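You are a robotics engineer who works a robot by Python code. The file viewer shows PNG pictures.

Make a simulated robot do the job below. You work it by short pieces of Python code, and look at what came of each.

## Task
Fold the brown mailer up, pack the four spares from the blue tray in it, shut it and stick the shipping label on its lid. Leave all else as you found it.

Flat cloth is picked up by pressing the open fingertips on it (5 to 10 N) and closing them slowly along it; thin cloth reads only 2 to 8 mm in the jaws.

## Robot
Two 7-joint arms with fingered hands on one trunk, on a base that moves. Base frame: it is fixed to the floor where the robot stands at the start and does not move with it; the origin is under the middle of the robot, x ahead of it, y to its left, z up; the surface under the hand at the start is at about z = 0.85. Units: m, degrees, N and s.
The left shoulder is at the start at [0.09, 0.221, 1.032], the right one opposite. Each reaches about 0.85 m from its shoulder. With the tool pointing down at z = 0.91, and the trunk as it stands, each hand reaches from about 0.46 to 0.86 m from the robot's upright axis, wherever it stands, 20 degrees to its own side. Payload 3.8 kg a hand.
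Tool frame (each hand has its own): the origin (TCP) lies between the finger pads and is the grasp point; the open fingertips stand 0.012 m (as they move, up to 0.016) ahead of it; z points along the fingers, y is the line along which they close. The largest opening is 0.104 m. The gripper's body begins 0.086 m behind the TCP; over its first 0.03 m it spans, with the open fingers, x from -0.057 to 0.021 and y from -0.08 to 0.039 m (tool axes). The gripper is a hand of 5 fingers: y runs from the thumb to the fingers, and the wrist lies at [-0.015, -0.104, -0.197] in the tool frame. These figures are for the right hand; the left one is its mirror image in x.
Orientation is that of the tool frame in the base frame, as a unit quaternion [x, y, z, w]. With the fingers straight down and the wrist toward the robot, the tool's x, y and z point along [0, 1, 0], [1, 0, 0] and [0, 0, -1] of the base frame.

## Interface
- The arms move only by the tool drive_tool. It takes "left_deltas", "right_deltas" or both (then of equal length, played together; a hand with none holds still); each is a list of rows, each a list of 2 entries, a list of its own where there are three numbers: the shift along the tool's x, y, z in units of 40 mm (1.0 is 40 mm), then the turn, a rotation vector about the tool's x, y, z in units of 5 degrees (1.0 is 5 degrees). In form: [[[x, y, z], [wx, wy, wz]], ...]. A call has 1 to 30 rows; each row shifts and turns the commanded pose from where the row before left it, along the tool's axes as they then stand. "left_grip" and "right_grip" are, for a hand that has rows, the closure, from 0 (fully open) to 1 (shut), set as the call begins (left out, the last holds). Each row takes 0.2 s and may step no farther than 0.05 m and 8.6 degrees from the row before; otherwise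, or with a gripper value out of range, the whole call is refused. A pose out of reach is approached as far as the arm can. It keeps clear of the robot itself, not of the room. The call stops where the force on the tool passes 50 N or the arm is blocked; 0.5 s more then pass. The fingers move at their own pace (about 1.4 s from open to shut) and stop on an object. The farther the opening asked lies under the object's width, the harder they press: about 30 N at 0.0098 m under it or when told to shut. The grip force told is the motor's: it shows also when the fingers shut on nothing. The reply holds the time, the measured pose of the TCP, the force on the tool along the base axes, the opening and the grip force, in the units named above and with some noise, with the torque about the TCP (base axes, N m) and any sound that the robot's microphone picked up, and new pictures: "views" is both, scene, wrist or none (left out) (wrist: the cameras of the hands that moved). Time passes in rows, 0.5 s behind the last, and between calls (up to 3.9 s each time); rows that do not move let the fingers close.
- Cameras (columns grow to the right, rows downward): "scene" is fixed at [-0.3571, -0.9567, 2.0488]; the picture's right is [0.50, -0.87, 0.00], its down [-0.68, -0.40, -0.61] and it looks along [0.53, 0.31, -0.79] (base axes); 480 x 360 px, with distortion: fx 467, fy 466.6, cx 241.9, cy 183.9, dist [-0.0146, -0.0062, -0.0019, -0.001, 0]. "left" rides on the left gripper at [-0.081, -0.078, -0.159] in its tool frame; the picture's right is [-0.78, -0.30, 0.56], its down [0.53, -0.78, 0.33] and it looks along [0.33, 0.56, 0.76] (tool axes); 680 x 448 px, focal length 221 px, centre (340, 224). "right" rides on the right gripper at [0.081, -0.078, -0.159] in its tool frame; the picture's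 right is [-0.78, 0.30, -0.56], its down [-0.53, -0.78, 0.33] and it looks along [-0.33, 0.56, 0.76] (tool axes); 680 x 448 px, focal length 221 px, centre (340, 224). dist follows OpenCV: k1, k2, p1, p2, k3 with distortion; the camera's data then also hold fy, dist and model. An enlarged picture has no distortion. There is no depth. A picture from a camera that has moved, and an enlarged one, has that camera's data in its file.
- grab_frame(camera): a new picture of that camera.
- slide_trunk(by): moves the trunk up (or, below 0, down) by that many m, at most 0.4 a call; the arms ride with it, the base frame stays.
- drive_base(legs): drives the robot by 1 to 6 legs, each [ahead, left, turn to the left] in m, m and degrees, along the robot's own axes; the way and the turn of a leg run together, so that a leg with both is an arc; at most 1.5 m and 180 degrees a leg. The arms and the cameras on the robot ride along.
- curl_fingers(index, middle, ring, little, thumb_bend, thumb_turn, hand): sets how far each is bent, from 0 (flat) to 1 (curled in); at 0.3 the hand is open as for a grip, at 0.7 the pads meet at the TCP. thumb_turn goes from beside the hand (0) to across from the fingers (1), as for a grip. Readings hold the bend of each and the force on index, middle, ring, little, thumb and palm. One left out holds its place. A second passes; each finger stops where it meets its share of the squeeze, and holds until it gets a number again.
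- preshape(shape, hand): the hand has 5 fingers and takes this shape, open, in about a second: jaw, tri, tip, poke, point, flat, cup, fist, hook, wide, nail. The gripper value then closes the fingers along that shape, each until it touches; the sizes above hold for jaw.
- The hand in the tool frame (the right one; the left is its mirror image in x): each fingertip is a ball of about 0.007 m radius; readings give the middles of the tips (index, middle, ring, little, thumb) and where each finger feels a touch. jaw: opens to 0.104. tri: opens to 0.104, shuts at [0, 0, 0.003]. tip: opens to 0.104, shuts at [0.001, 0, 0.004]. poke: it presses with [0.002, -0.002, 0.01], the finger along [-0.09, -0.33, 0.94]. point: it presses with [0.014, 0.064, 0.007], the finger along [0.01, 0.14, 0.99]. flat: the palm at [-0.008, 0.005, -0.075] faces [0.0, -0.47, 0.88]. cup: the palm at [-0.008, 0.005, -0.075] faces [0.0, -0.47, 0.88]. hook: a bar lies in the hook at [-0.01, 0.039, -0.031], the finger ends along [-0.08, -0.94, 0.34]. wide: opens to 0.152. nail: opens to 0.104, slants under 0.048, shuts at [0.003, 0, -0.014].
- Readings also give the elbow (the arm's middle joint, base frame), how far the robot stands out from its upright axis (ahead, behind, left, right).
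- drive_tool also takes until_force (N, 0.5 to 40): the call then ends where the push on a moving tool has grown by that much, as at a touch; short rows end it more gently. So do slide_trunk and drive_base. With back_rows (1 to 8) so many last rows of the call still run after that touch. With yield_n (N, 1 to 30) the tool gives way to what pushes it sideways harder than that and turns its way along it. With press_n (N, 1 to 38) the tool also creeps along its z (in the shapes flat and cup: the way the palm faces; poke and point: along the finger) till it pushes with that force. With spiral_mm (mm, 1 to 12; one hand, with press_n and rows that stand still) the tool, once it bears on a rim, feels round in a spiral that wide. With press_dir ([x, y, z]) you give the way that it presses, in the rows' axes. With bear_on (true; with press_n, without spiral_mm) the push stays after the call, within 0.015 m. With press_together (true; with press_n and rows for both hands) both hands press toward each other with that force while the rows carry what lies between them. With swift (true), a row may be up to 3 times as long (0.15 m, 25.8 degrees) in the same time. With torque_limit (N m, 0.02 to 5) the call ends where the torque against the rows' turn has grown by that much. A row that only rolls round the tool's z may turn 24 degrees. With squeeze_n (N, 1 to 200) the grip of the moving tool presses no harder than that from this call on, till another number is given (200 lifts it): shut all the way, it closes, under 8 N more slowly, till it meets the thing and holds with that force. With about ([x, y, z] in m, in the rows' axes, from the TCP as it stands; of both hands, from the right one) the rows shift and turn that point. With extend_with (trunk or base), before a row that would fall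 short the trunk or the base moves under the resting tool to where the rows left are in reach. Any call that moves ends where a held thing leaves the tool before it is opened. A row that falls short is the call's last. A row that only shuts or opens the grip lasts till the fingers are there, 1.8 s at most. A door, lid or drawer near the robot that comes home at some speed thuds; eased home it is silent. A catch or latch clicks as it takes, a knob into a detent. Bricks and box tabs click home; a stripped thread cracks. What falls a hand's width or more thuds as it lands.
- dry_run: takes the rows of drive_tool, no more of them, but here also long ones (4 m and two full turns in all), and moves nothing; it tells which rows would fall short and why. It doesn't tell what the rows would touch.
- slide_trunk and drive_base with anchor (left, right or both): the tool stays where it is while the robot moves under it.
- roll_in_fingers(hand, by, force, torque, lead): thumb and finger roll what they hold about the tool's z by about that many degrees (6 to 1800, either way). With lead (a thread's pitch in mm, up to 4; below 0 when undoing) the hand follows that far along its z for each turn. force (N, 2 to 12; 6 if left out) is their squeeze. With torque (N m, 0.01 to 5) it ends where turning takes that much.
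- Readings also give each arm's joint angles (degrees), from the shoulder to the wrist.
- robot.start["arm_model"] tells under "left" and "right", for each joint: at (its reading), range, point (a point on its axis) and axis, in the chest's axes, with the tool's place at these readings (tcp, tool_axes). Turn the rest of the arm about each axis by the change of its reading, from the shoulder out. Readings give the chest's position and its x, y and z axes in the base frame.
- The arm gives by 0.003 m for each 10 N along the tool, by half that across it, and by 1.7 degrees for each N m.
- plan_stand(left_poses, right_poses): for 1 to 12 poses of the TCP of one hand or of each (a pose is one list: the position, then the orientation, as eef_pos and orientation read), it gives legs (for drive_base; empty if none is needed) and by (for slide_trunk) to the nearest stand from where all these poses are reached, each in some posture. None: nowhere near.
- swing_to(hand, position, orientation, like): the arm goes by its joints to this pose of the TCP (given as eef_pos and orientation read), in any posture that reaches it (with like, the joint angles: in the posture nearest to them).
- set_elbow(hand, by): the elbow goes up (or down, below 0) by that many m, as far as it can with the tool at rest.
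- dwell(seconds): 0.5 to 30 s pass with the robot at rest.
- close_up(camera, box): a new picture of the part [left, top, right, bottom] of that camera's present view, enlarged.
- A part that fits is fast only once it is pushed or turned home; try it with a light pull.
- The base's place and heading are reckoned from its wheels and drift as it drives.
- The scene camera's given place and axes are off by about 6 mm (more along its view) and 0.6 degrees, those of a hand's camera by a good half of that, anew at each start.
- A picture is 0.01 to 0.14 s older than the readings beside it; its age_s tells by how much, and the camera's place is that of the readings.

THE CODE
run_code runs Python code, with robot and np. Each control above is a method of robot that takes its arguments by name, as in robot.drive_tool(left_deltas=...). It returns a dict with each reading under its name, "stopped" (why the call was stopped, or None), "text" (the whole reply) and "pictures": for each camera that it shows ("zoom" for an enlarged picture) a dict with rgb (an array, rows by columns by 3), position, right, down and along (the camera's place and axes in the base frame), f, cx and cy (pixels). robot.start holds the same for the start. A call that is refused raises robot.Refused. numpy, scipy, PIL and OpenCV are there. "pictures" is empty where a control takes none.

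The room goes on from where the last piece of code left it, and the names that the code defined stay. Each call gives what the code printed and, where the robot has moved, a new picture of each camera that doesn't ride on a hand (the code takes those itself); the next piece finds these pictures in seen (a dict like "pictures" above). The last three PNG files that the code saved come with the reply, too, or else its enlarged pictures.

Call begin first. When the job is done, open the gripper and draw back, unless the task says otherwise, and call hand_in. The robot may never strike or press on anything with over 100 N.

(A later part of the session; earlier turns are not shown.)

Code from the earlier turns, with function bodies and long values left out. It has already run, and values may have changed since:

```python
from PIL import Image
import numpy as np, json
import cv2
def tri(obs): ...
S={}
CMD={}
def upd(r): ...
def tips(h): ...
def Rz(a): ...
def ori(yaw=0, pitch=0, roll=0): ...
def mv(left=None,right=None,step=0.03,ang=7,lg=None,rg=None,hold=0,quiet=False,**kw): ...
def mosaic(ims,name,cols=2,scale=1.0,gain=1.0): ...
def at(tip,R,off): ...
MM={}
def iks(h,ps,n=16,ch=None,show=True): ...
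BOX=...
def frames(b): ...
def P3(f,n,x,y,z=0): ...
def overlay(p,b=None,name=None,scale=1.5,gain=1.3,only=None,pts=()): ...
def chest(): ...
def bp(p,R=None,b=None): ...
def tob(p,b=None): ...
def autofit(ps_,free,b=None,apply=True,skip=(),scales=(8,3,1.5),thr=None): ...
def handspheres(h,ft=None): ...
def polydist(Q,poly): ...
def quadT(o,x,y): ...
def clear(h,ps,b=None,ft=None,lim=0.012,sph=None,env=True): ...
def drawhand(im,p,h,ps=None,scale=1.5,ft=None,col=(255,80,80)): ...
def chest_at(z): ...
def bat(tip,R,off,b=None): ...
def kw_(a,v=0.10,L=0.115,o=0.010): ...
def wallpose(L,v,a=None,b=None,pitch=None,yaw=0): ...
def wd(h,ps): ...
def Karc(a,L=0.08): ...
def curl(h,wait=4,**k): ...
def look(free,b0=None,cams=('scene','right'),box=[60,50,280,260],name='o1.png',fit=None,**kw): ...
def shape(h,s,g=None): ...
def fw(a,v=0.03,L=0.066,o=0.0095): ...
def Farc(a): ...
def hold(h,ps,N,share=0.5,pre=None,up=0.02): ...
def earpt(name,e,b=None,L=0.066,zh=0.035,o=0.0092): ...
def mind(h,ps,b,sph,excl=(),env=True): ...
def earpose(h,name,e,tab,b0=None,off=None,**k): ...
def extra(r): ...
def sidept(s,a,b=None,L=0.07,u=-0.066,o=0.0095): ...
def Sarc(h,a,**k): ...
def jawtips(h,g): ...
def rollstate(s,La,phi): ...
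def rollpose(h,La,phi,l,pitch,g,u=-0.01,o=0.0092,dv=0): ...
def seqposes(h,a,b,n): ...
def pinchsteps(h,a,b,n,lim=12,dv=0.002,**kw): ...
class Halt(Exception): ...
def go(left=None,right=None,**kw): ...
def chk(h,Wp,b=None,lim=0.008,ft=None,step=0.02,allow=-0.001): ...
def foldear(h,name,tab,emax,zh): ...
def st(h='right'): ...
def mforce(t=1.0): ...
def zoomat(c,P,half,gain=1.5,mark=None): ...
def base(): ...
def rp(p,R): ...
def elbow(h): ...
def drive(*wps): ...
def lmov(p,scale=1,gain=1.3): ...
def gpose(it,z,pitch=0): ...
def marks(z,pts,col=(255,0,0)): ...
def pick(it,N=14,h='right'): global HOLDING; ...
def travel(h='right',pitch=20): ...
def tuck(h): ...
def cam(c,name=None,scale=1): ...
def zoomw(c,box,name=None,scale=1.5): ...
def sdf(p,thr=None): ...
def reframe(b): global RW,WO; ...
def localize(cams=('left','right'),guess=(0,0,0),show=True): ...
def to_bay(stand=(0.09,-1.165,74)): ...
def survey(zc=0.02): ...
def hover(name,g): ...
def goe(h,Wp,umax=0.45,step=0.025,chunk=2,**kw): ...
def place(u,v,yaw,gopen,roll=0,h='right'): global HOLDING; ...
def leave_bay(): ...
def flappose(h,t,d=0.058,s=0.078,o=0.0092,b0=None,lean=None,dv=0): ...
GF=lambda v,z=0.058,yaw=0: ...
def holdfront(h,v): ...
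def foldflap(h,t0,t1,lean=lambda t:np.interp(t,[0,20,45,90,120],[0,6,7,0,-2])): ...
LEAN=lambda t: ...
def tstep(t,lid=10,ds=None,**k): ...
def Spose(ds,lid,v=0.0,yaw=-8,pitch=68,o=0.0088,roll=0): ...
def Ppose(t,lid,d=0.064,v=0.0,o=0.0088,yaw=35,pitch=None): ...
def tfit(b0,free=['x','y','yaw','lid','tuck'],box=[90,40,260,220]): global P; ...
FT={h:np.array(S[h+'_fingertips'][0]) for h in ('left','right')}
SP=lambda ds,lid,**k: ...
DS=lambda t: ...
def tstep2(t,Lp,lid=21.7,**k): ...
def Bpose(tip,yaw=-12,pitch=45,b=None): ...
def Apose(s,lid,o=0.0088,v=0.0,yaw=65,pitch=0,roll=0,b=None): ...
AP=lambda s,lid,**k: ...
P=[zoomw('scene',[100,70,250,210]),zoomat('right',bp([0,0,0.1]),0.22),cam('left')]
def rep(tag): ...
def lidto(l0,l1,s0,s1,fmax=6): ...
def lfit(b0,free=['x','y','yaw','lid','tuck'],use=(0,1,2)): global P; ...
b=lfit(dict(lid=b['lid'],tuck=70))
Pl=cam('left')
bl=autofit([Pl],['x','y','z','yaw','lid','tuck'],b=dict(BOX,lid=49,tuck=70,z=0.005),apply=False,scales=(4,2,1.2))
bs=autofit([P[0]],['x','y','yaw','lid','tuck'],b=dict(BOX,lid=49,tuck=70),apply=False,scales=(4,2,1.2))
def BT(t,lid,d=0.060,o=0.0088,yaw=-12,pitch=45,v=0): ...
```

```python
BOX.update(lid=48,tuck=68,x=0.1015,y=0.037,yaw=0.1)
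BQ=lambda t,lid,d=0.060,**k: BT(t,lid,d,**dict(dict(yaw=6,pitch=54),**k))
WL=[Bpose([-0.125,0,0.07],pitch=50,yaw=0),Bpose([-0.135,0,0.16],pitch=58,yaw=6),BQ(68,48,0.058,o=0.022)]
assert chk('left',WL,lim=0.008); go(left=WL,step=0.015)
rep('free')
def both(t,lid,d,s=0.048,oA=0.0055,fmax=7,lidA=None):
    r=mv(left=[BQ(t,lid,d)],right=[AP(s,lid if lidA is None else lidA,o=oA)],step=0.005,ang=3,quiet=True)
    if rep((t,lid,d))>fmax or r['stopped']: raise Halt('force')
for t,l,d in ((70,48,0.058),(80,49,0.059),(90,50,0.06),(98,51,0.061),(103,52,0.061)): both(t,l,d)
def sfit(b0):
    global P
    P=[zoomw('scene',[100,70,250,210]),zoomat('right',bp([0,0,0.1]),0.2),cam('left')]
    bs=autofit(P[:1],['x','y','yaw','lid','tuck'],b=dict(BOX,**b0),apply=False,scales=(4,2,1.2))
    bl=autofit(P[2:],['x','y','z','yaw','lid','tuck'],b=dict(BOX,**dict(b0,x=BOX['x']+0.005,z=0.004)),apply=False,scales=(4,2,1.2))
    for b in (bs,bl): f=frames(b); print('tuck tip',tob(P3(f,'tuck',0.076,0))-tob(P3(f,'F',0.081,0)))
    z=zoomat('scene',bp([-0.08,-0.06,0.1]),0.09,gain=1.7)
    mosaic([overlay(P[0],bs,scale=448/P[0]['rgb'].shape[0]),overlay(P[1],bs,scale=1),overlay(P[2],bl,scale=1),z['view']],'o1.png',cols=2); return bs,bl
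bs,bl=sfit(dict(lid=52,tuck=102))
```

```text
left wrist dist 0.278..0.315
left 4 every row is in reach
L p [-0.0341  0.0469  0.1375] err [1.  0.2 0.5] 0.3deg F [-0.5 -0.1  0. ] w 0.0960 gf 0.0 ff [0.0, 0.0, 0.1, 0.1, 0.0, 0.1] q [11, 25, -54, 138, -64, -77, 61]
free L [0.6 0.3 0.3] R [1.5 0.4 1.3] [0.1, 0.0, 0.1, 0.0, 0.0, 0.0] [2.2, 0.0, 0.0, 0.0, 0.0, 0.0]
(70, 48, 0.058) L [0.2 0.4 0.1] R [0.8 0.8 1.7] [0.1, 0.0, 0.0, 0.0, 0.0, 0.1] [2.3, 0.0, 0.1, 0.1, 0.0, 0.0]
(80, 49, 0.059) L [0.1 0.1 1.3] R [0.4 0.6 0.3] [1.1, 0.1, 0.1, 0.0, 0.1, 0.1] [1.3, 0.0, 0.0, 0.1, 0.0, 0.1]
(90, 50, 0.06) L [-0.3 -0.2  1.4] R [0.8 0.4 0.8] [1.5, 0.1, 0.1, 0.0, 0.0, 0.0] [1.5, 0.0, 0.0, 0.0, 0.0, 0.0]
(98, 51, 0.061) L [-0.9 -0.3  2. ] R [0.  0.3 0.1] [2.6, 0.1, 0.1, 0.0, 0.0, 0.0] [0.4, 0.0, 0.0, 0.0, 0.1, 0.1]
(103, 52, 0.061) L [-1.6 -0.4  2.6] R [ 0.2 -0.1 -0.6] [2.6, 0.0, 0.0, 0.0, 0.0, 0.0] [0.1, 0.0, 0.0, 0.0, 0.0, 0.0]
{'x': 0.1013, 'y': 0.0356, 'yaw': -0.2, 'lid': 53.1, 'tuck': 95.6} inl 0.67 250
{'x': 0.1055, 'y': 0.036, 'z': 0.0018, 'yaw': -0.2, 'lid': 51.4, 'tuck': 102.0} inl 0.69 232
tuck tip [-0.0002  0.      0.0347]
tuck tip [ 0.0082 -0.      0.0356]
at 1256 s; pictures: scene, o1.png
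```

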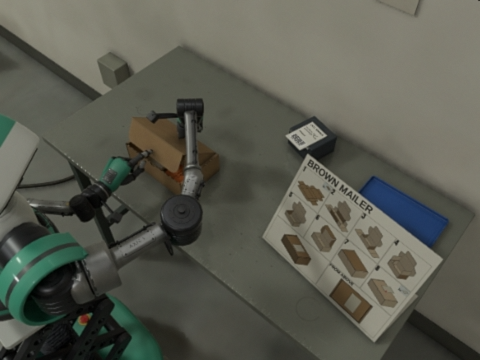

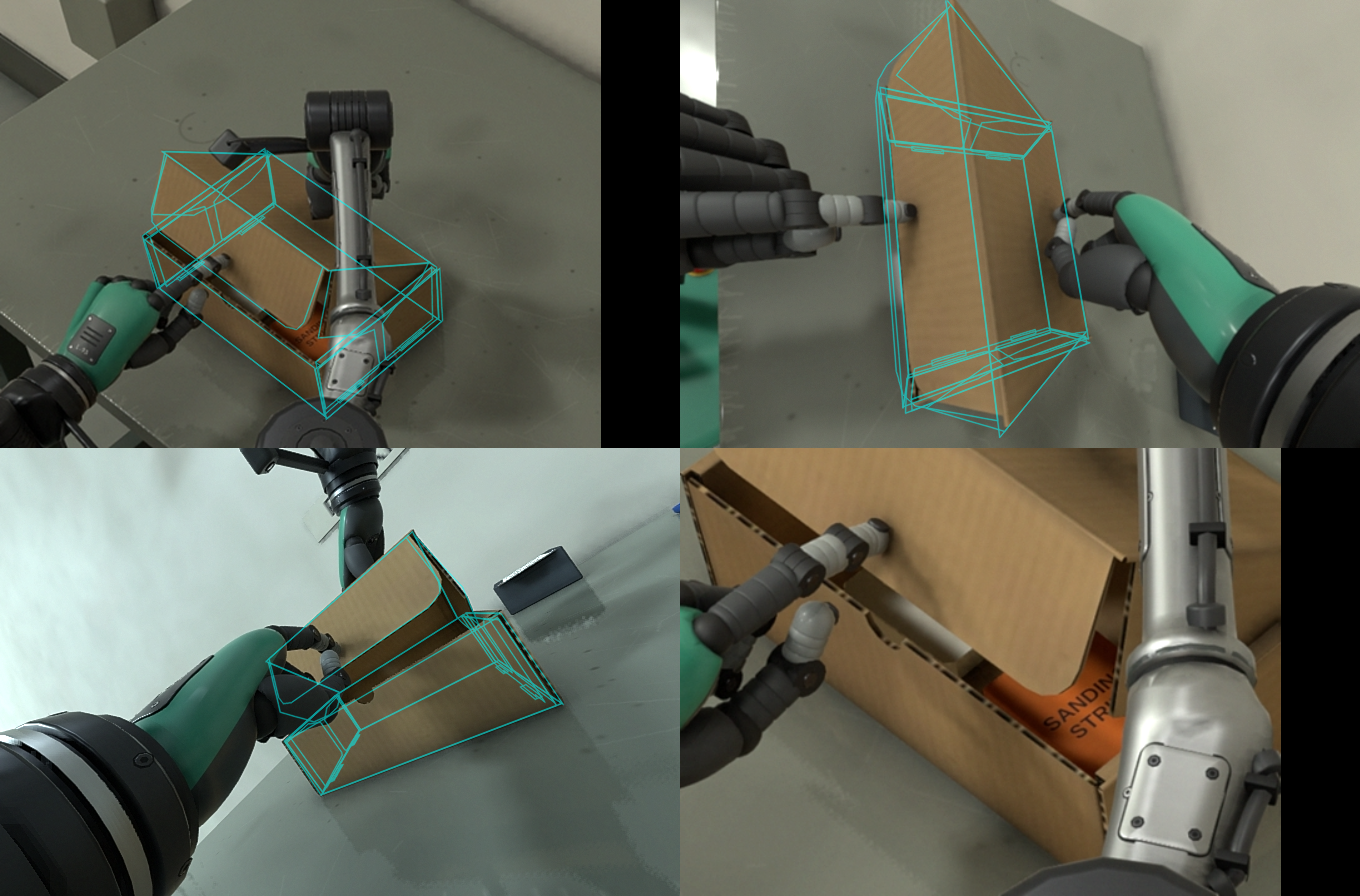

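```python
for t,l,d in ((105,56,0.061),(106,60,0.060)): both(t,l,d,oA=0.005)
bs,bl=sfit(dict(lid=60,tuck=103))
z1=zoomat('right',bp([-0.08,-0.09,0.09]),0.05,gain=1.4); z2=zoomat('left',bp([-0.08,-0.09,0.09]),0.05,gain=1.4); mosaic([z1['view'],z2['view']],'o2.png',cols=2)
```

```text
(105, 56, 0.061) L [-1.1  1.   1.5] R [0.  0.  0.8] [2.5, 0.0, 0.0, 0.1, 0.0, 0.1] [1.1, 0.1, 0.0, 0.1, 0.0, 0.0]
(106, 60, 0.06) L [-1.9 -0.3  1.2] R [0.4 0.7 0. ] [2.7, 0.0, 0.1, 0.1, 0.0, 0.1] [0.7, 0.0, 0.1, 0.0, 0.1, 0.1]
{'x': 0.1023, 'y': 0.0358, 'yaw': -0.4, 'lid': 60.8, 'tuck': 103.0} inl 0.64 250
{'x': 0.1052, 'y': 0.0369, 'z': 0.0042, 'yaw': -1.0, 'lid': 59.9, 'tuck': 103.0} inl 0.71 210
tuck tip [ 0.006  -0.0001  0.0085]
tuck tip [ 0.0061 -0.0001  0.0109]
at 1259 s; pictures: scene, o1.png, o2.png
```

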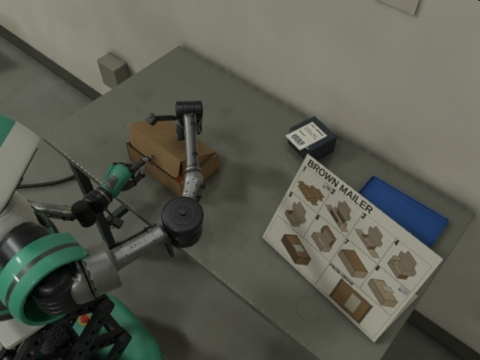

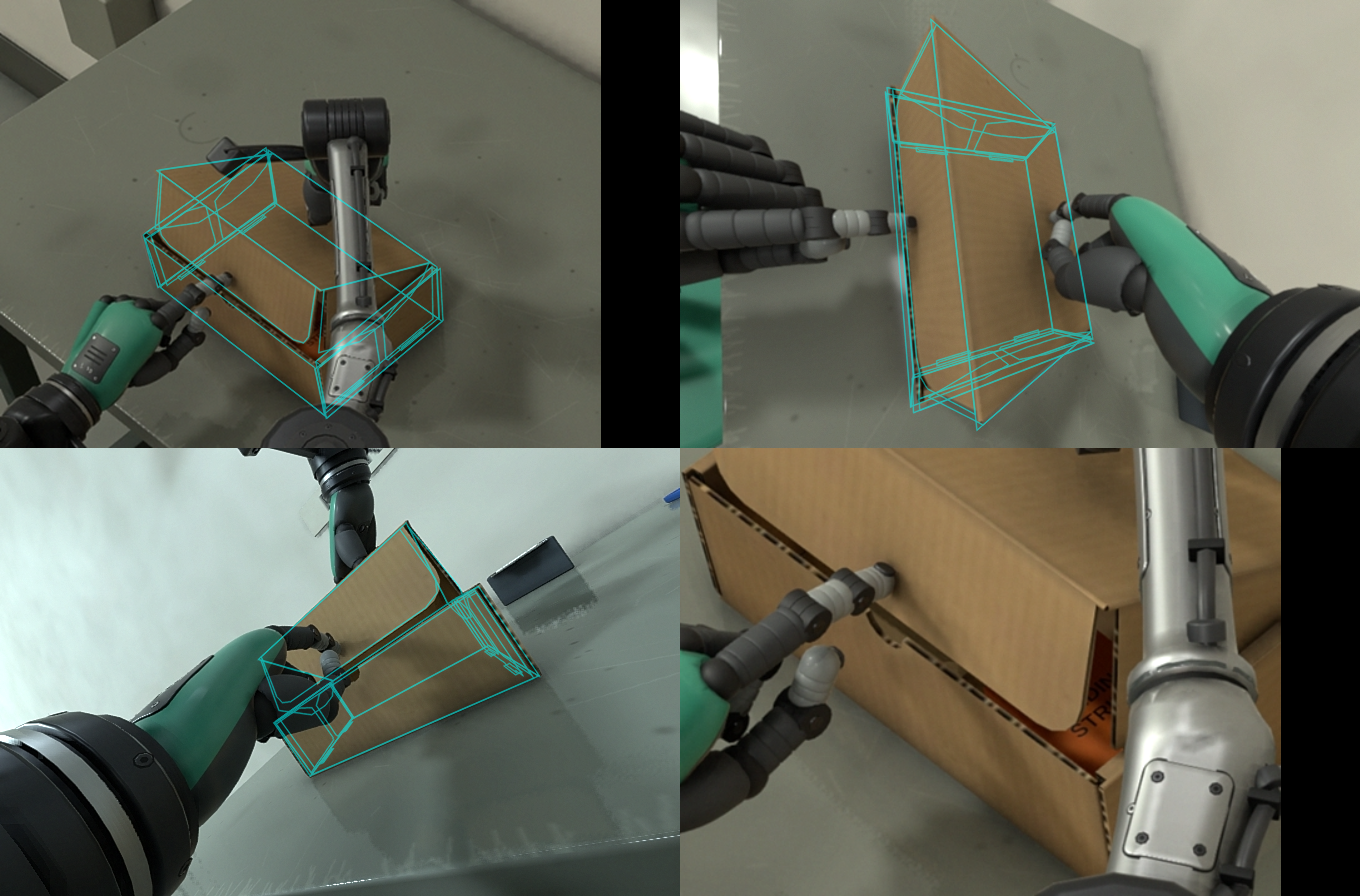

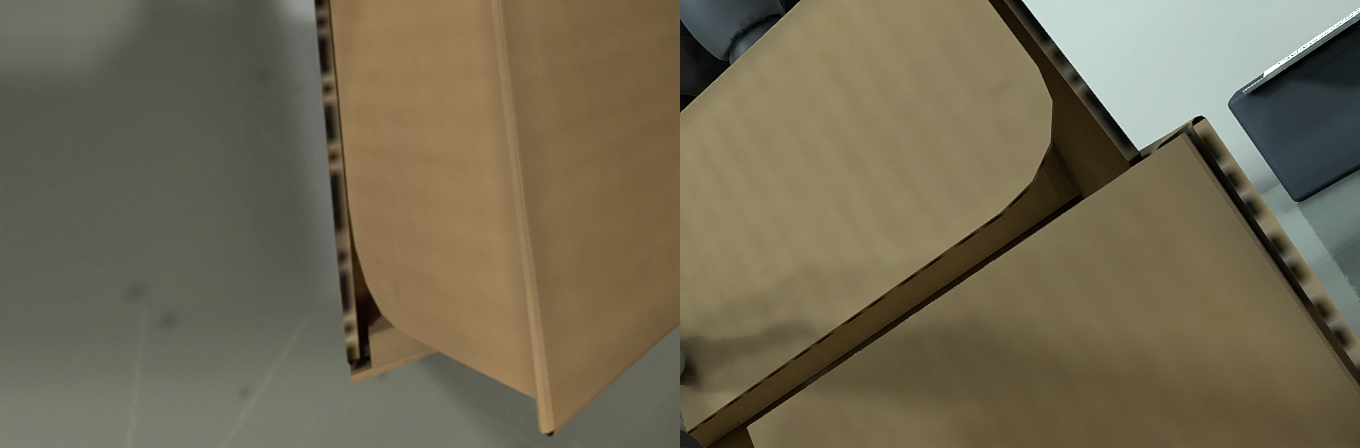

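```python
print(tob(P[1]['position']))
for t,l,d in ((107.5,62,0.059),(108,65,0.057),(107.5,68,0.053)): both(t,l,d,oA=0.0045,fmax=6)
bs,bl=sfit(dict(lid=68,tuck=103))
```

```text
[-0.0804 -0.047   0.2948]
(107.5, 62, 0.059) L [-2.4 -0.8  1. ] R [ 1.  -0.3  2.1] [2.6, 0.0, 0.0, 0.0, 0.0, 0.0] [2.1, 0.0, 0.0, 0.1, 0.0, 0.0]
(108, 65, 0.057) L [-1.6 -0.5  1.3] R [ 0.5 -0.3  2.1] [2.8, 0.1, 0.0, 0.0, 0.0, 0.0] [2.5, 0.0, 0.0, 0.1, 0.0, 0.1]
(107.5, 68, 0.053) L [-1.5 -0.6  0.1] R [ 0.8 -1.5  3.7] [1.9, 0.1, 0.0, 0.0, 0.0, 0.0] [3.8, 0.0, 0.1, 0.0, 0.0, 0.0]
{'x': 0.1025, 'y': 0.0362, 'yaw': -0.5, 'lid': 67.0, 'tuck': 103.0} inl 0.65 257
{'x': 0.1608, 'y': 0.022, 'z': -0.0155, 'yaw': -2.3, 'lid': 43.6, 'tuck': 103.0} inl 0.53 255
tuck tip [ 0.0061 -0.0001 -0.0091]
tuck tip [ 0.0154 -0.0006  0.0562]
at 1263 s; pictures: scene, o1.png
```

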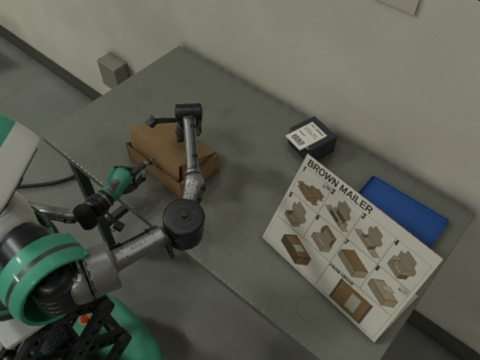

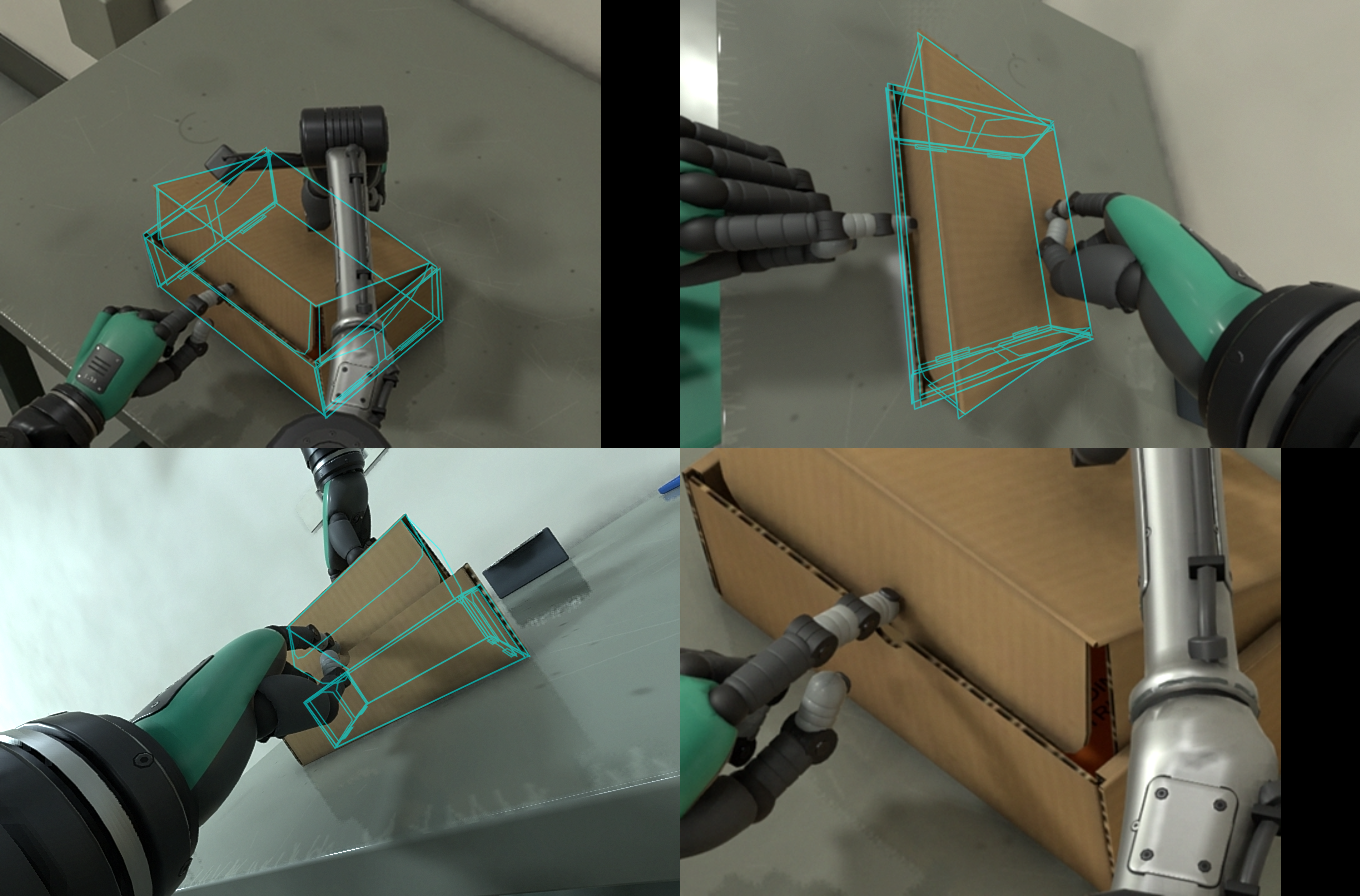

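```python
BOX.update(x=0.1022,y=0.0365,yaw=-0.3,lid=67,tuck=103)
both(104,72,0.043,oA=0.004,fmax=8)
WL=[BQ(98,72,0.040,o=0.012),BQ(98,72,0.036,o=0.03)]
go(left=WL,step=0.006,quiet=True); rep('B off')
BOX.update(lid=71,tuck=98)
r=mv(right=[AP(s,72,o=o) for s,o in ((0.07,0.004),(0.10,0.004),(0.135,0.004))],step=0.008,quiet=True); rep('slid')
P=[zoomw('scene',[100,70,250,210]),zoomat('right',bp([0,0,0.1]),0.2)]
bs=autofit(P[:1],['x','y','yaw','lid'],b=dict(BOX),apply=False,scales=(4,2,1.2))
z=zoomat('scene',bp([-0.06,-0.04,0.1]),0.12,gain=1.7)
mosaic([overlay(P[0],bs,scale=448/P[0]['rgb'].shape[0]),P[1]['view'],z['view'],cam('left')['rgb']],'o1.png',cols=2)
```

```text
(104, 72, 0.043) L [-1.4  0.4 -0.7] R [ 1.2 -0.7  5.5] [1.9, 0.0, 0.0, 0.1, 0.0, 0.1] [6.0, 0.1, 0.1, 0.0, 0.0, 0.0]
B off L [0.5 0.2 0. ] R [1.4 0.6 4.8] [0.0, 0.0, 0.0, 0.0, 0.0, 0.0] [5.1, 0.1, 0.0, 0.1, 0.1, 0.1]
slid L [ 0.2  0.  -0.1] R [1.3 0.3 1.4] [0.0, 0.1, 0.0, 0.1, 0.0, 0.0] [2.2, 0.1, 0.0, 0.1, 0.1, 0.1]
{'x': 0.0876, 'y': 0.0327, 'yaw': -1.3, 'lid': 76.0} inl 0.67 244
at 1271 s; pictures: scene, o1.png
```

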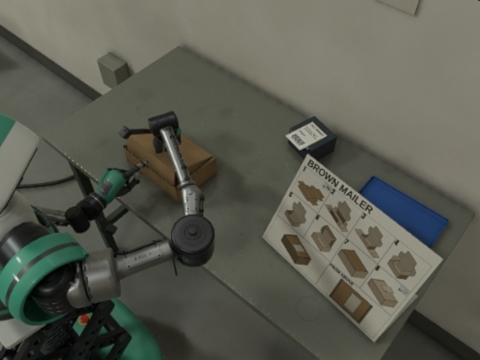

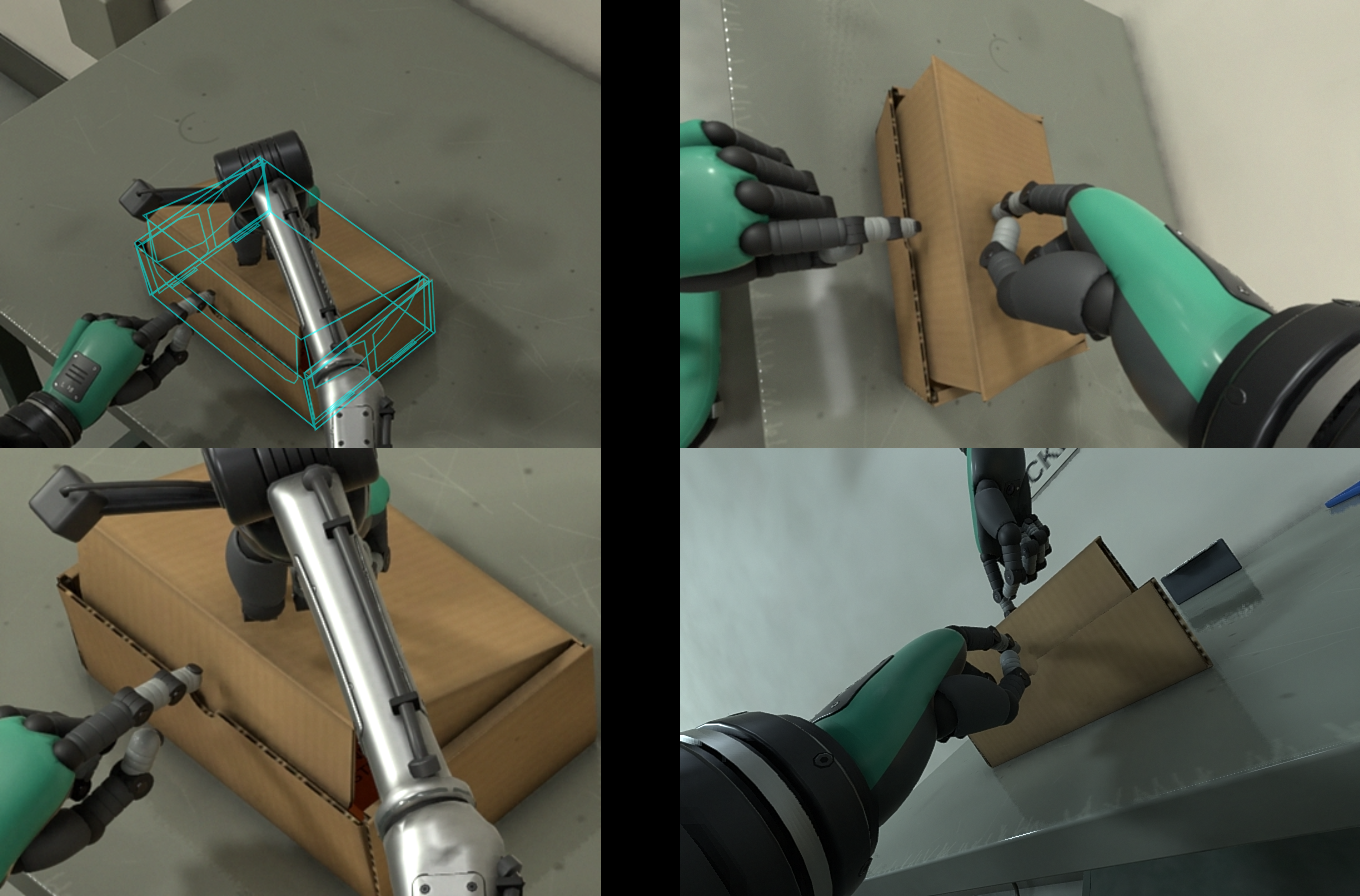

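```python
BOX.update(bs); BOX.update(tuck=96)
p,R=CMD['left']; go(left=[(p+[-0.025,-0.003,-0.01],R)],step=0.012,quiet=True)
f=frames(BOX); print(np.linalg.inv(f['lid'])[:3]@np.r_[tips('right')[0],1])
for l in (80,84,87,89.5):
    r=mv(right=[AP(0.125,l,o=0.007)],step=0.005,ang=3,quiet=True)
    if rep(l)>8 or r['stopped']: break
print(tips('right')[0])
P=[zoomw('scene',[100,70,250,210]),zoomat('right',bp([0,0,0.1]),0.2)]
bs=autofit(P[:1],['x','y','yaw','lid'],b=dict(BOX,lid=l,tuck=90),apply=False,scales=(4,2,1.2))
z=zoomat('scene',bp([-0.02,-0.04,0.08]),0.12,gain=1.7)
mosaic([overlay(P[0],bs,scale=448/P[0]['rgb'].shape[0]),P[1]['view'],z['view'],cam('left')['rgb']],'o1.png',cols=2)
```

```text
[ 0.123   0.003  -0.0176]
80 L [ 0.2 -0.1  0. ] R [0.8 0.5 1.8] [0.0, 0.0, 0.1, 0.0, 0.0, 0.0] [2.0, 0.0, 0.0, 0.0, 0.0, 0.1]
84 L [0.4 0.1 0.3] R [-0.5  0.7  1.4] [0.1, 0.0, 0.0, 0.0, 0.0, 0.1] [1.6, 0.0, 0.0, 0.0, 0.2, 0.0]
87 L [0.2 0.4 0. ] R [ 0.  -0.3  1.1] [0.1, 0.0, 0.0, 0.0, 0.1, 0.0] [1.6, 0.0, 0.1, 0.0, 0.0, 0.1]
89.5 L [ 0.5 -0.1  0.3] R [-0.2  0.5  1.4] [0.1, 0.1, 0.0, 0.0, 0.1, 0.0] [1.5, 0.0, 0.0, 0.1, 0.0, 0.1]
[0.0421 0.0341 0.0944]
{'x': 0.0877, 'y': 0.0331, 'yaw': -1.3, 'lid': 89.5} inl 0.82 240
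at 1279 s; pictures: scene, o1.png
```

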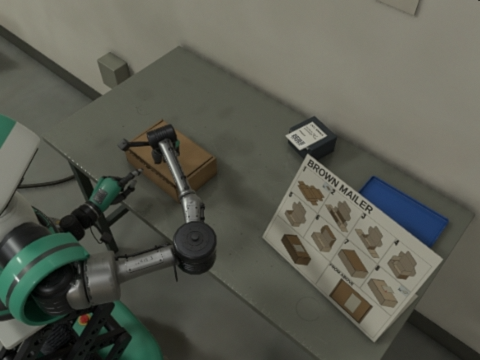

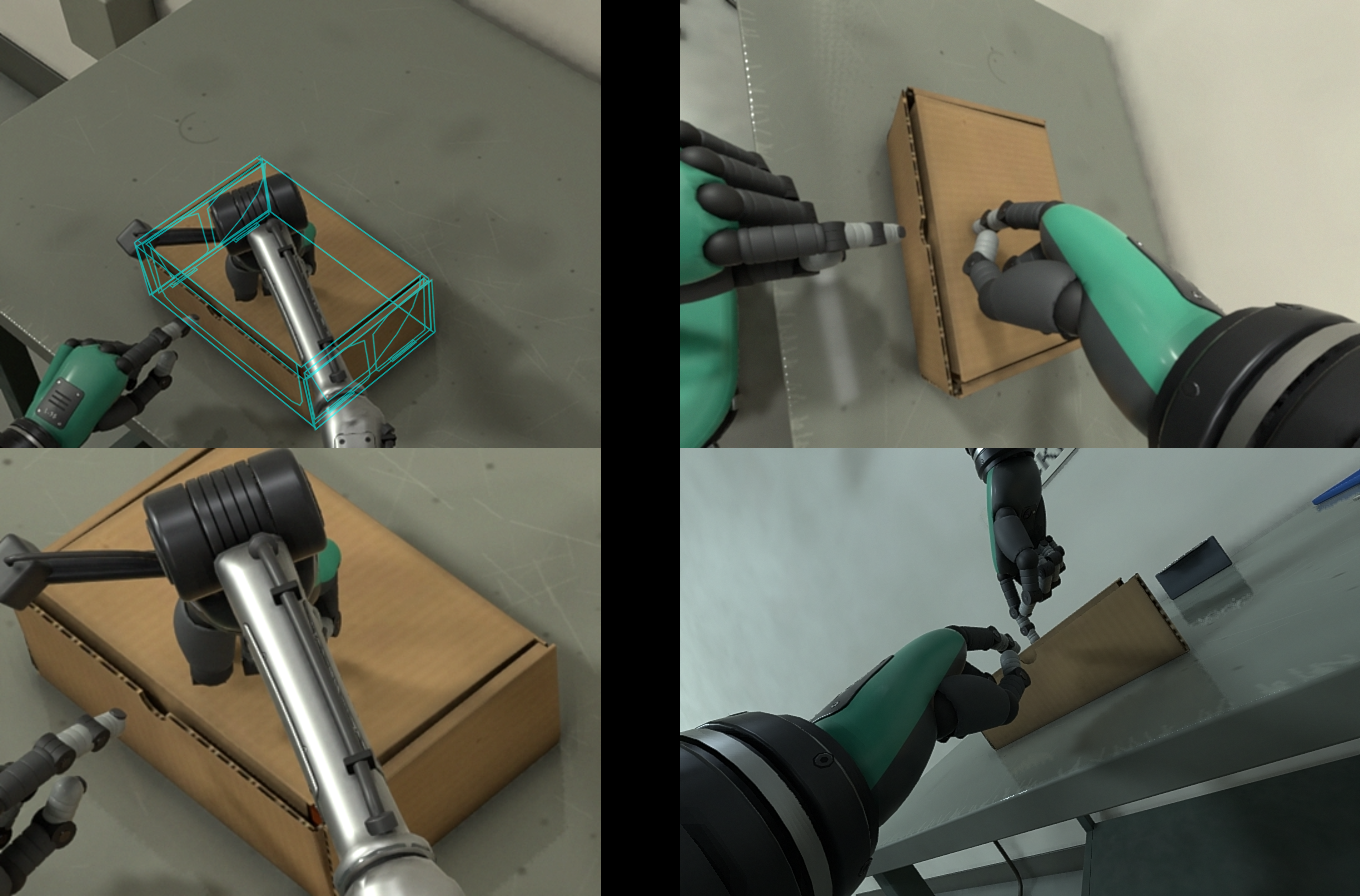

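```python
BOX.update(bs)
p0,R=CMD['right']
for k in range(1,9):
    r=mv(right=[(p0-[0,0,0.0015*k],R)],quiet=True)
    f_=rep('%.4f'%tips('right')[0][2])
    if f_>6 or r['stopped']: break
za=zoomat('left',bp([-0.08,-0.08,0.08]),0.06,gain=1.6)['view']; zb=zoomat('scene',bp([-0.02,-0.08,0.08]),0.09,gain=1.7)['view']
go(right=[(p0+[0,0,0.025],R)],step=0.003,quiet=True); upd(robot.dwell(seconds=3))
zc=zoomat('left',bp([-0.08,-0.08,0.08]),0.06,gain=1.6)['view']; zd=zoomat('scene',bp([-0.02,-0.08,0.08]),0.09,gain=1.7)['view']
mosaic([za,zb,zc,zd],'o1.png',cols=2)
```

```text
0.0937 L [ 0.3 -0.2 -0.2] R [-0.3  0.7  1.2] [0.0, 0.1, 0.1, 0.0, 0.1, 0.0] [1.4, 0.0, 0.0, 0.1, 0.0, 0.0]
0.0901 L [ 0.2  0.2 -0. ] R [0.3 0.6 0.8] [0.1, 0.0, 0.0, 0.1, 0.1, 0.0] [0.7, 0.0, 0.1, 0.0, 0.0, 0.0]
0.0889 L [0.7 0.  0. ] R [-0.7 -0.2  0.9] [0.0, 0.1, 0.0, 0.1, 0.0, 0.0] [0.9, 0.1, 0.1, 0.1, 0.1, 0.0]
0.0883 L [ 0.6  0.1 -0.1] R [0.2 0.6 0.8] [0.1, 0.1, 0.0, 0.1, 0.1, 0.0] [0.8, 0.0, 0.0, 0.1, 0.0, 0.1]
0.0873 L [ 0.4 -0.1 -0.1] R [-0.3 -0.2  2.4] [0.1, 0.0, 0.0, 0.1, 0.0, 0.1] [2.8, 0.1, 0.0, 0.0, 0.1, 0.1]
0.0873 L [ 0.4  0.1 -0.1] R [-0.9 -1.1  4.5] [0.0, 0.0, 0.0, 0.0, 0.1, 0.1] [4.5, 0.0, 0.0, 0.0, 0.1, 0.0]
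0.0852 L [0.5 0.1 0.1] R [-1.7 -1.7  6. ] [0.0, 0.0, 0.1, 0.0, 0.0, 0.1] [6.5, 0.0, 0.0, 0.1, 0.0, 0.0]
at 1293 s; pictures: scene, o1.png
```

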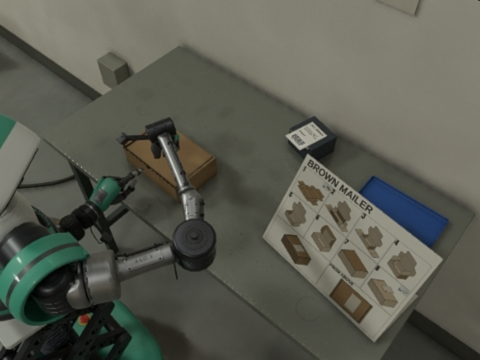

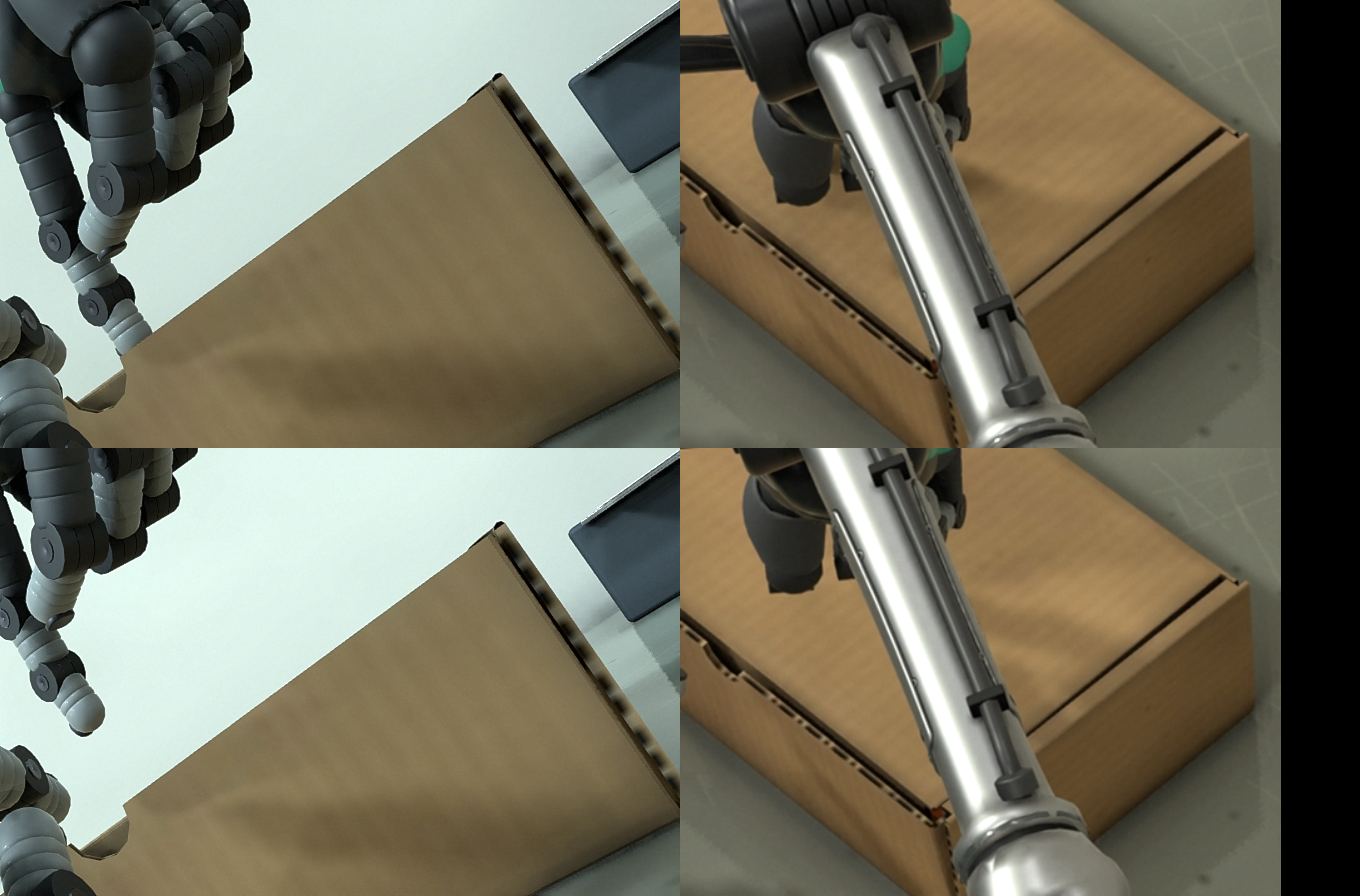

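```python
BOX.update(lid=92,tuck=88,dL=87,dR=87)
p,R=CMD['right']
G=(np.array([0.12,-0.16,0.26]),ori(-5,35))
WR=[(p+[0,0,0.08],R),G]
assert chk('right',WR); go(right=WR)
zs=zoomw('scene',[275,105,355,165]); zb=zoomw('scene',[105,105,235,205])
zr=zoomat('right',[0.46,-0.26,0.08],0.09,gain=1.2)
mosaic([cv2.resize(np.clip(zs['rgb']*1.3,0,255).astype(np.uint8),None,fx=448/360,fy=448/360,interpolation=cv2.INTER_CUBIC),zr['view'],cv2.resize(np.clip(zb['rgb']*1.5,0,255).astype(np.uint8),None,fx=448/360,fy=448/360,interpolation=cv2.INTER_CUBIC),cam('right')['rgb']],'o1.png',cols=2)
```

```text
right wrist dist 0.371..0.461
right 6 every row is in reach
R p [ 0.1188 -0.1626  0.2589] err [-1.2 -2.6 -1.1] 0.5deg F [-0.7 -0.3  0.1] w 0.0960 gf 0.0 ff [0.0, 0.1, 0.0, 0.0, 0.0, 0.1] q [98, 50, -81, 118, 26, -74, 76]
at 1297 s; pictures: scene, o1.png
```

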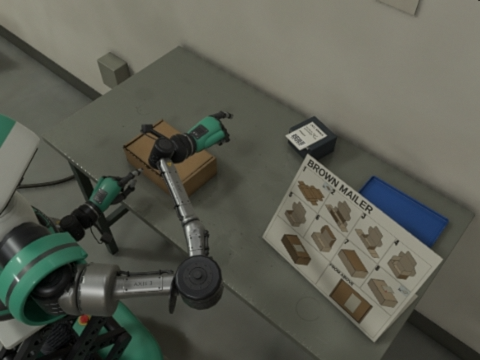

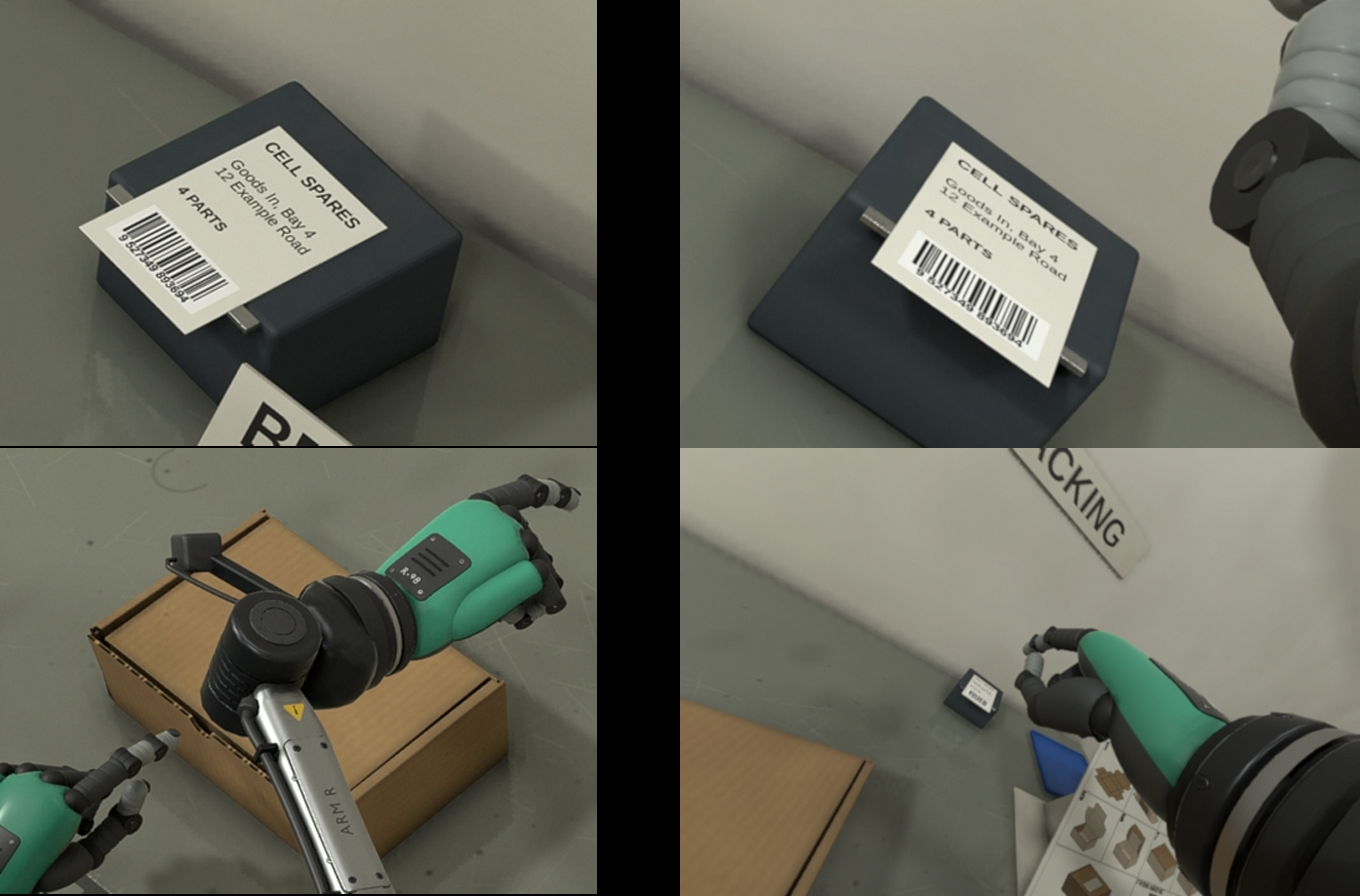

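```python
k=360/448; sc=lambda u,v:((u+0.5)*k-0.5,(v+0.5)*k-0.5)
D={}
for nm,a,b_ in (('NL',(80,228),(192,262)),('NR',(187,334),(370,387)),('FR',(387,228),(417,235)),('FL',(279,127),(274,143)),('dFL',(297,82),(246,97)),('dFR',(462,237),(459,254)),('bNL',(98,282),(69,322)),('barL',(112,191),(188,213)),('barR',(251,323),(401,366))):
    X,r=tri([(zs,*sc(*a)),(zr,*b_)]); D[nm]=X; print(nm,X,r[0].round(4))
print(np.linalg.norm(D['NL']-D['NR']),np.linalg.norm(D['FL']-D['FR']),np.linalg.norm(D['NL']-D['FL']),np.linalg.norm(D['NR']-D['FR']))
e=(D['FL']+D['FR']-D['NL']-D['NR']); print(np.degrees(np.arctan2(e[1],e[0])))
print(S['text'][S['text'].find('trunk travel'):][:400])
# the card's "from above" picture, rectified
zc=zoomw('scene',[325,272,385,332]); Image.fromarray(cv2.resize(np.clip(zc['rgb']*1.4,0,255).astype(np.uint8),None,fx=2,fy=2,interpolation=cv2.INTER_CUBIC)).save('card.png')
zc2=zoomw('scene',[360,268,410,312]); Image.fromarray(cv2.resize(np.clip(zc2['rgb']*1.4,0,255).astype(np.uint8),None,fx=2,fy=2,interpolation=cv2.INTER_CUBIC)).save('card2.png')
```

```text
NL [ 0.396  -0.1999  0.0742] 0.0009
NR [ 0.3759 -0.2743  0.075 ] 0.0011
FR [ 0.4879 -0.302   0.0768] 0.0017
FL [ 0.5059 -0.2298  0.0748] 0.0012
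dFL [ 0.5388 -0.2169  0.0709] 0.0012
dFR [ 0.5064 -0.3305  0.0721] 0.0011
bNL [ 0.4336 -0.1888  0.0006] 0.0004
barL [ 0.4244 -0.1961  0.0735] 0.0007
barR [ 0.4008 -0.2908  0.0732] 0.0014
0.07708370850474779 0.07443063574780202 0.1139028533108568 0.11539198093863205
-14.582116240319918
trunk travel left (down, up): [-0.236, 0.22]
robot x, y, heading: [-0.2802, -0.224, -6.9]
stands out: [0.664, 0.36, 0.408, 0.493]
chest position: [-0.2737, -0.2249, 1.1634]
chest axes: [[0.9849, -0.1167, -0.128], [0.1177, 0.993, 0.0002], [0.1271, -0.0153, 0.9918]]
at 1297 s; pictures: card.png, card2.png
```

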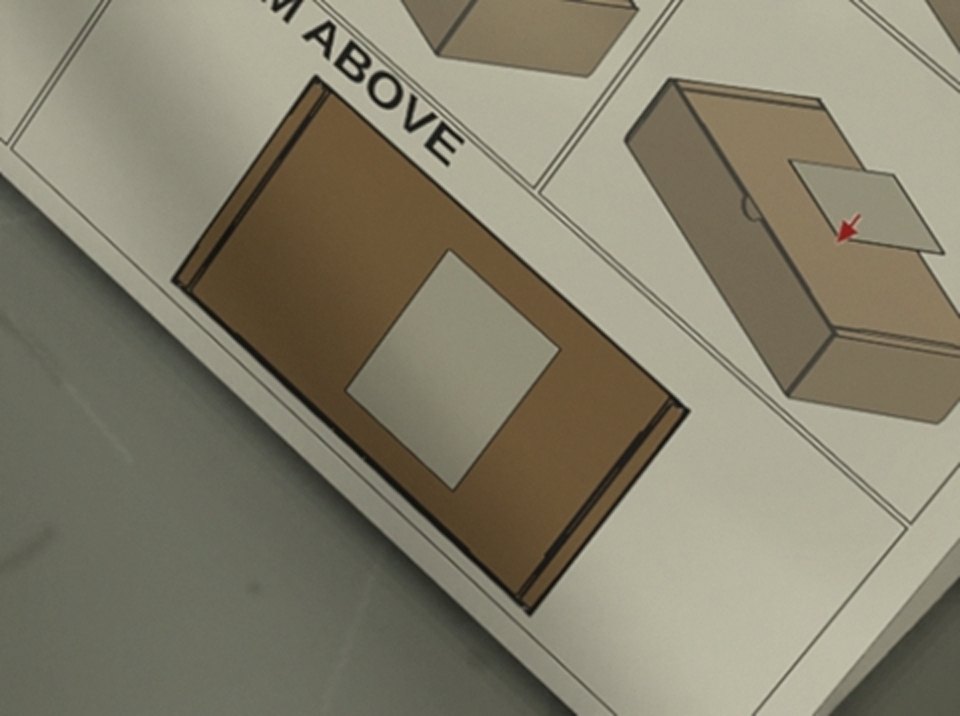

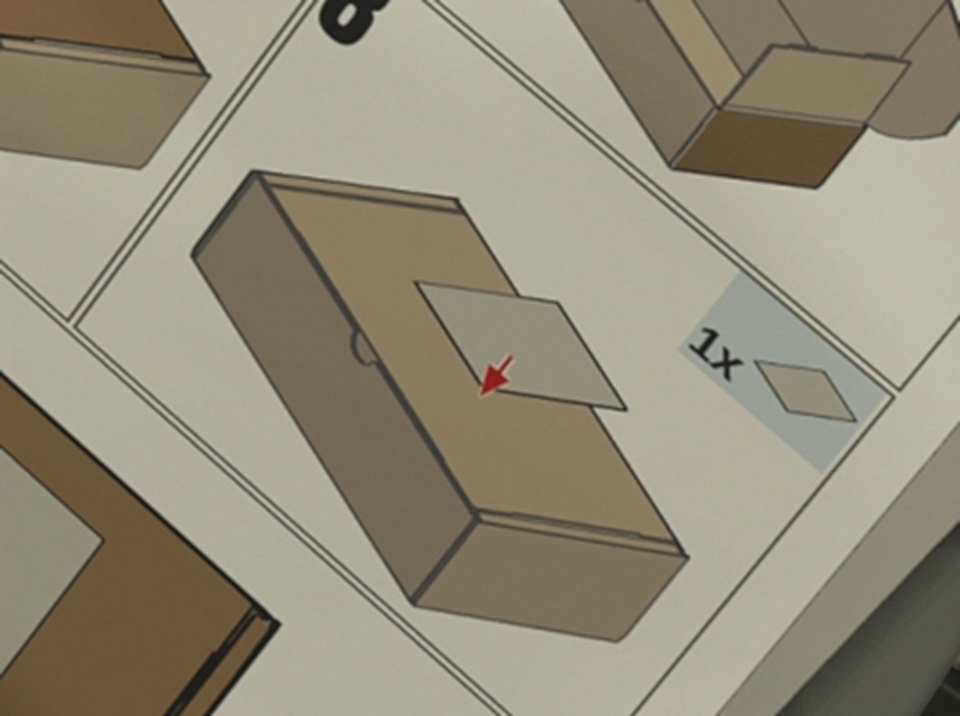

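```python
Hm=cv2.getPerspectiveTransform(np.float32([(172,281),(317,75),(690,410),(528,615)]),np.float32([(-0.085,0.129),(0.085,0.129),(0.085,-0.129),(-0.085,-0.129)]))
Lq=cv2.perspectiveTransform(np.float32([[(345,389),(449,249),(561,349),(454,492)]]),Hm)[0]; print(Lq,Lq.mean(0))
print(MM['right']['rng'].T)
LY=-14.6; LE=(D['NL']+D['NR'])/2; ldir=Rz(LY)@[1,0,0]
def up_ori(yaw,down): return ori(yaw,90-down)@Rz(180)     # palm up: fingers below, thumb on top
print(up_ori(0,0).round(2))
c,C=chest(); ch=(c+[0.11,0,0],C)
for dn in (0,10):
    print('pick',dn); iks('right',(LE+0.012*ldir,up_ori(LY,dn)),n=30,ch=ch)
print('place'); iks('right',(bp([-0.045,-0.021,0.115]),up_ori(BOX['yaw'],18)),n=30,ch=ch);
print('thumb below'); iks('right',(LE+0.012*ldir,ori(LY,65)),n=20,ch=ch);
```

```text
[[-0.0578  0.0182]
 [ 0.0581  0.018 ]
 [ 0.0587 -0.0592]
 [-0.0585 -0.0602]] [ 0.0001 -0.0208]
[[ -66.  -23. -147.    2. -164. -115. -172.]
 [ 170.  147.  147.  144.  164.  115.  172.]]
[[ 0. -0.  1.]
 [-1. -0.  0.]
 [ 0. -1. -0.]]
pick 0
  r [  87   26  -96   64   34  -50 -105] marg 49 elbow [-0.07 -0.34  0.26] wrist [ 0.21 -0.18  0.18]
  r [  73   24  -70   64   21  -56 -118] marg 47 elbow [-0.08 -0.33  0.2 ] wrist [ 0.21 -0.18  0.18]
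  r [  94   24 -108   64 -141   47   81] marg 23 elbow [-0.06 -0.33  0.28] wrist [ 0.21 -0.18  0.18]
  r [ 50 -13   5  64 154  54  15] marg 10 elbow [-0.11 -0.17  0.12] wrist [ 0.21 -0.18  0.18]
pick 10
  r [  91   23  -97   58   52  -53 -117] marg 46 elbow [-0.06 -0.32  0.27] wrist [ 0.23 -0.18  0.21]
  r [  77   21  -68   58   34  -61 -128] marg 44 elbow [-0.07 -0.32  0.22] wrist [ 0.23 -0.18  0.21]
  r [  90   23  -95   58 -129   54   62] marg 35 elbow [-0.06 -0.33  0.27] wrist [ 0.23 -0.18  0.21]
  r [ 57 -16  13  58 152  63  10] marg 7 elbow [-0.09 -0.16  0.15] wrist [ 0.23 -0.18  0.21]
place
  r [ 109   14 -104  126 -120   88  114] marg 18 elbow [-0.05 -0.28  0.36] wrist [-0.11  0.03  0.28]
  r [ 110   14 -104  126   60  -87  -66] marg 18 elbow [-0.05 -0.28  0.36] wrist [-0.11  0.03  0.28]
  r [  7 -20 -50 126 140 109  22] marg 3 elbow [-0.3  -0.1   0.04] wrist [-0.11  0.03  0.28]
thumb below
  r [ 65  26 -77  61 -54 -53 121] marg 49 elbow [-0.1  -0.34  0.17] wrist [ 0.18 -0.2   0.06]
  r [ 47  16 -39  61 -80 -37 111] marg 39 elbow [-0.13 -0.29  0.1 ] wrist [ 0.18 -0.2   0.06]
  r [ 41   5 -18  61  80  26 -69] marg 28 elbow [-0.15 -0.25  0.08] wrist [ 0.18 -0.2   0.06]
  r [ 39  -9   4  61  39  15 -51] marg 14 elbow [-0.15 -0.19  0.08] wrist [ 0.18 -0.2   0.06]
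  r [ 40 -13  11  61  19  13 -37] marg 10 elbow [-0.15 -0.17  0.08] wrist [ 0.18 -0.2   0.06]
  r [ 42 -20  23  61 160 -13 170] marg 2 elbow [-0.14 -0.14  0.1 ] wrist [ 0.18 -0.2   0.06]
at 1297 s; pictures: none, as the robot has not moved
```

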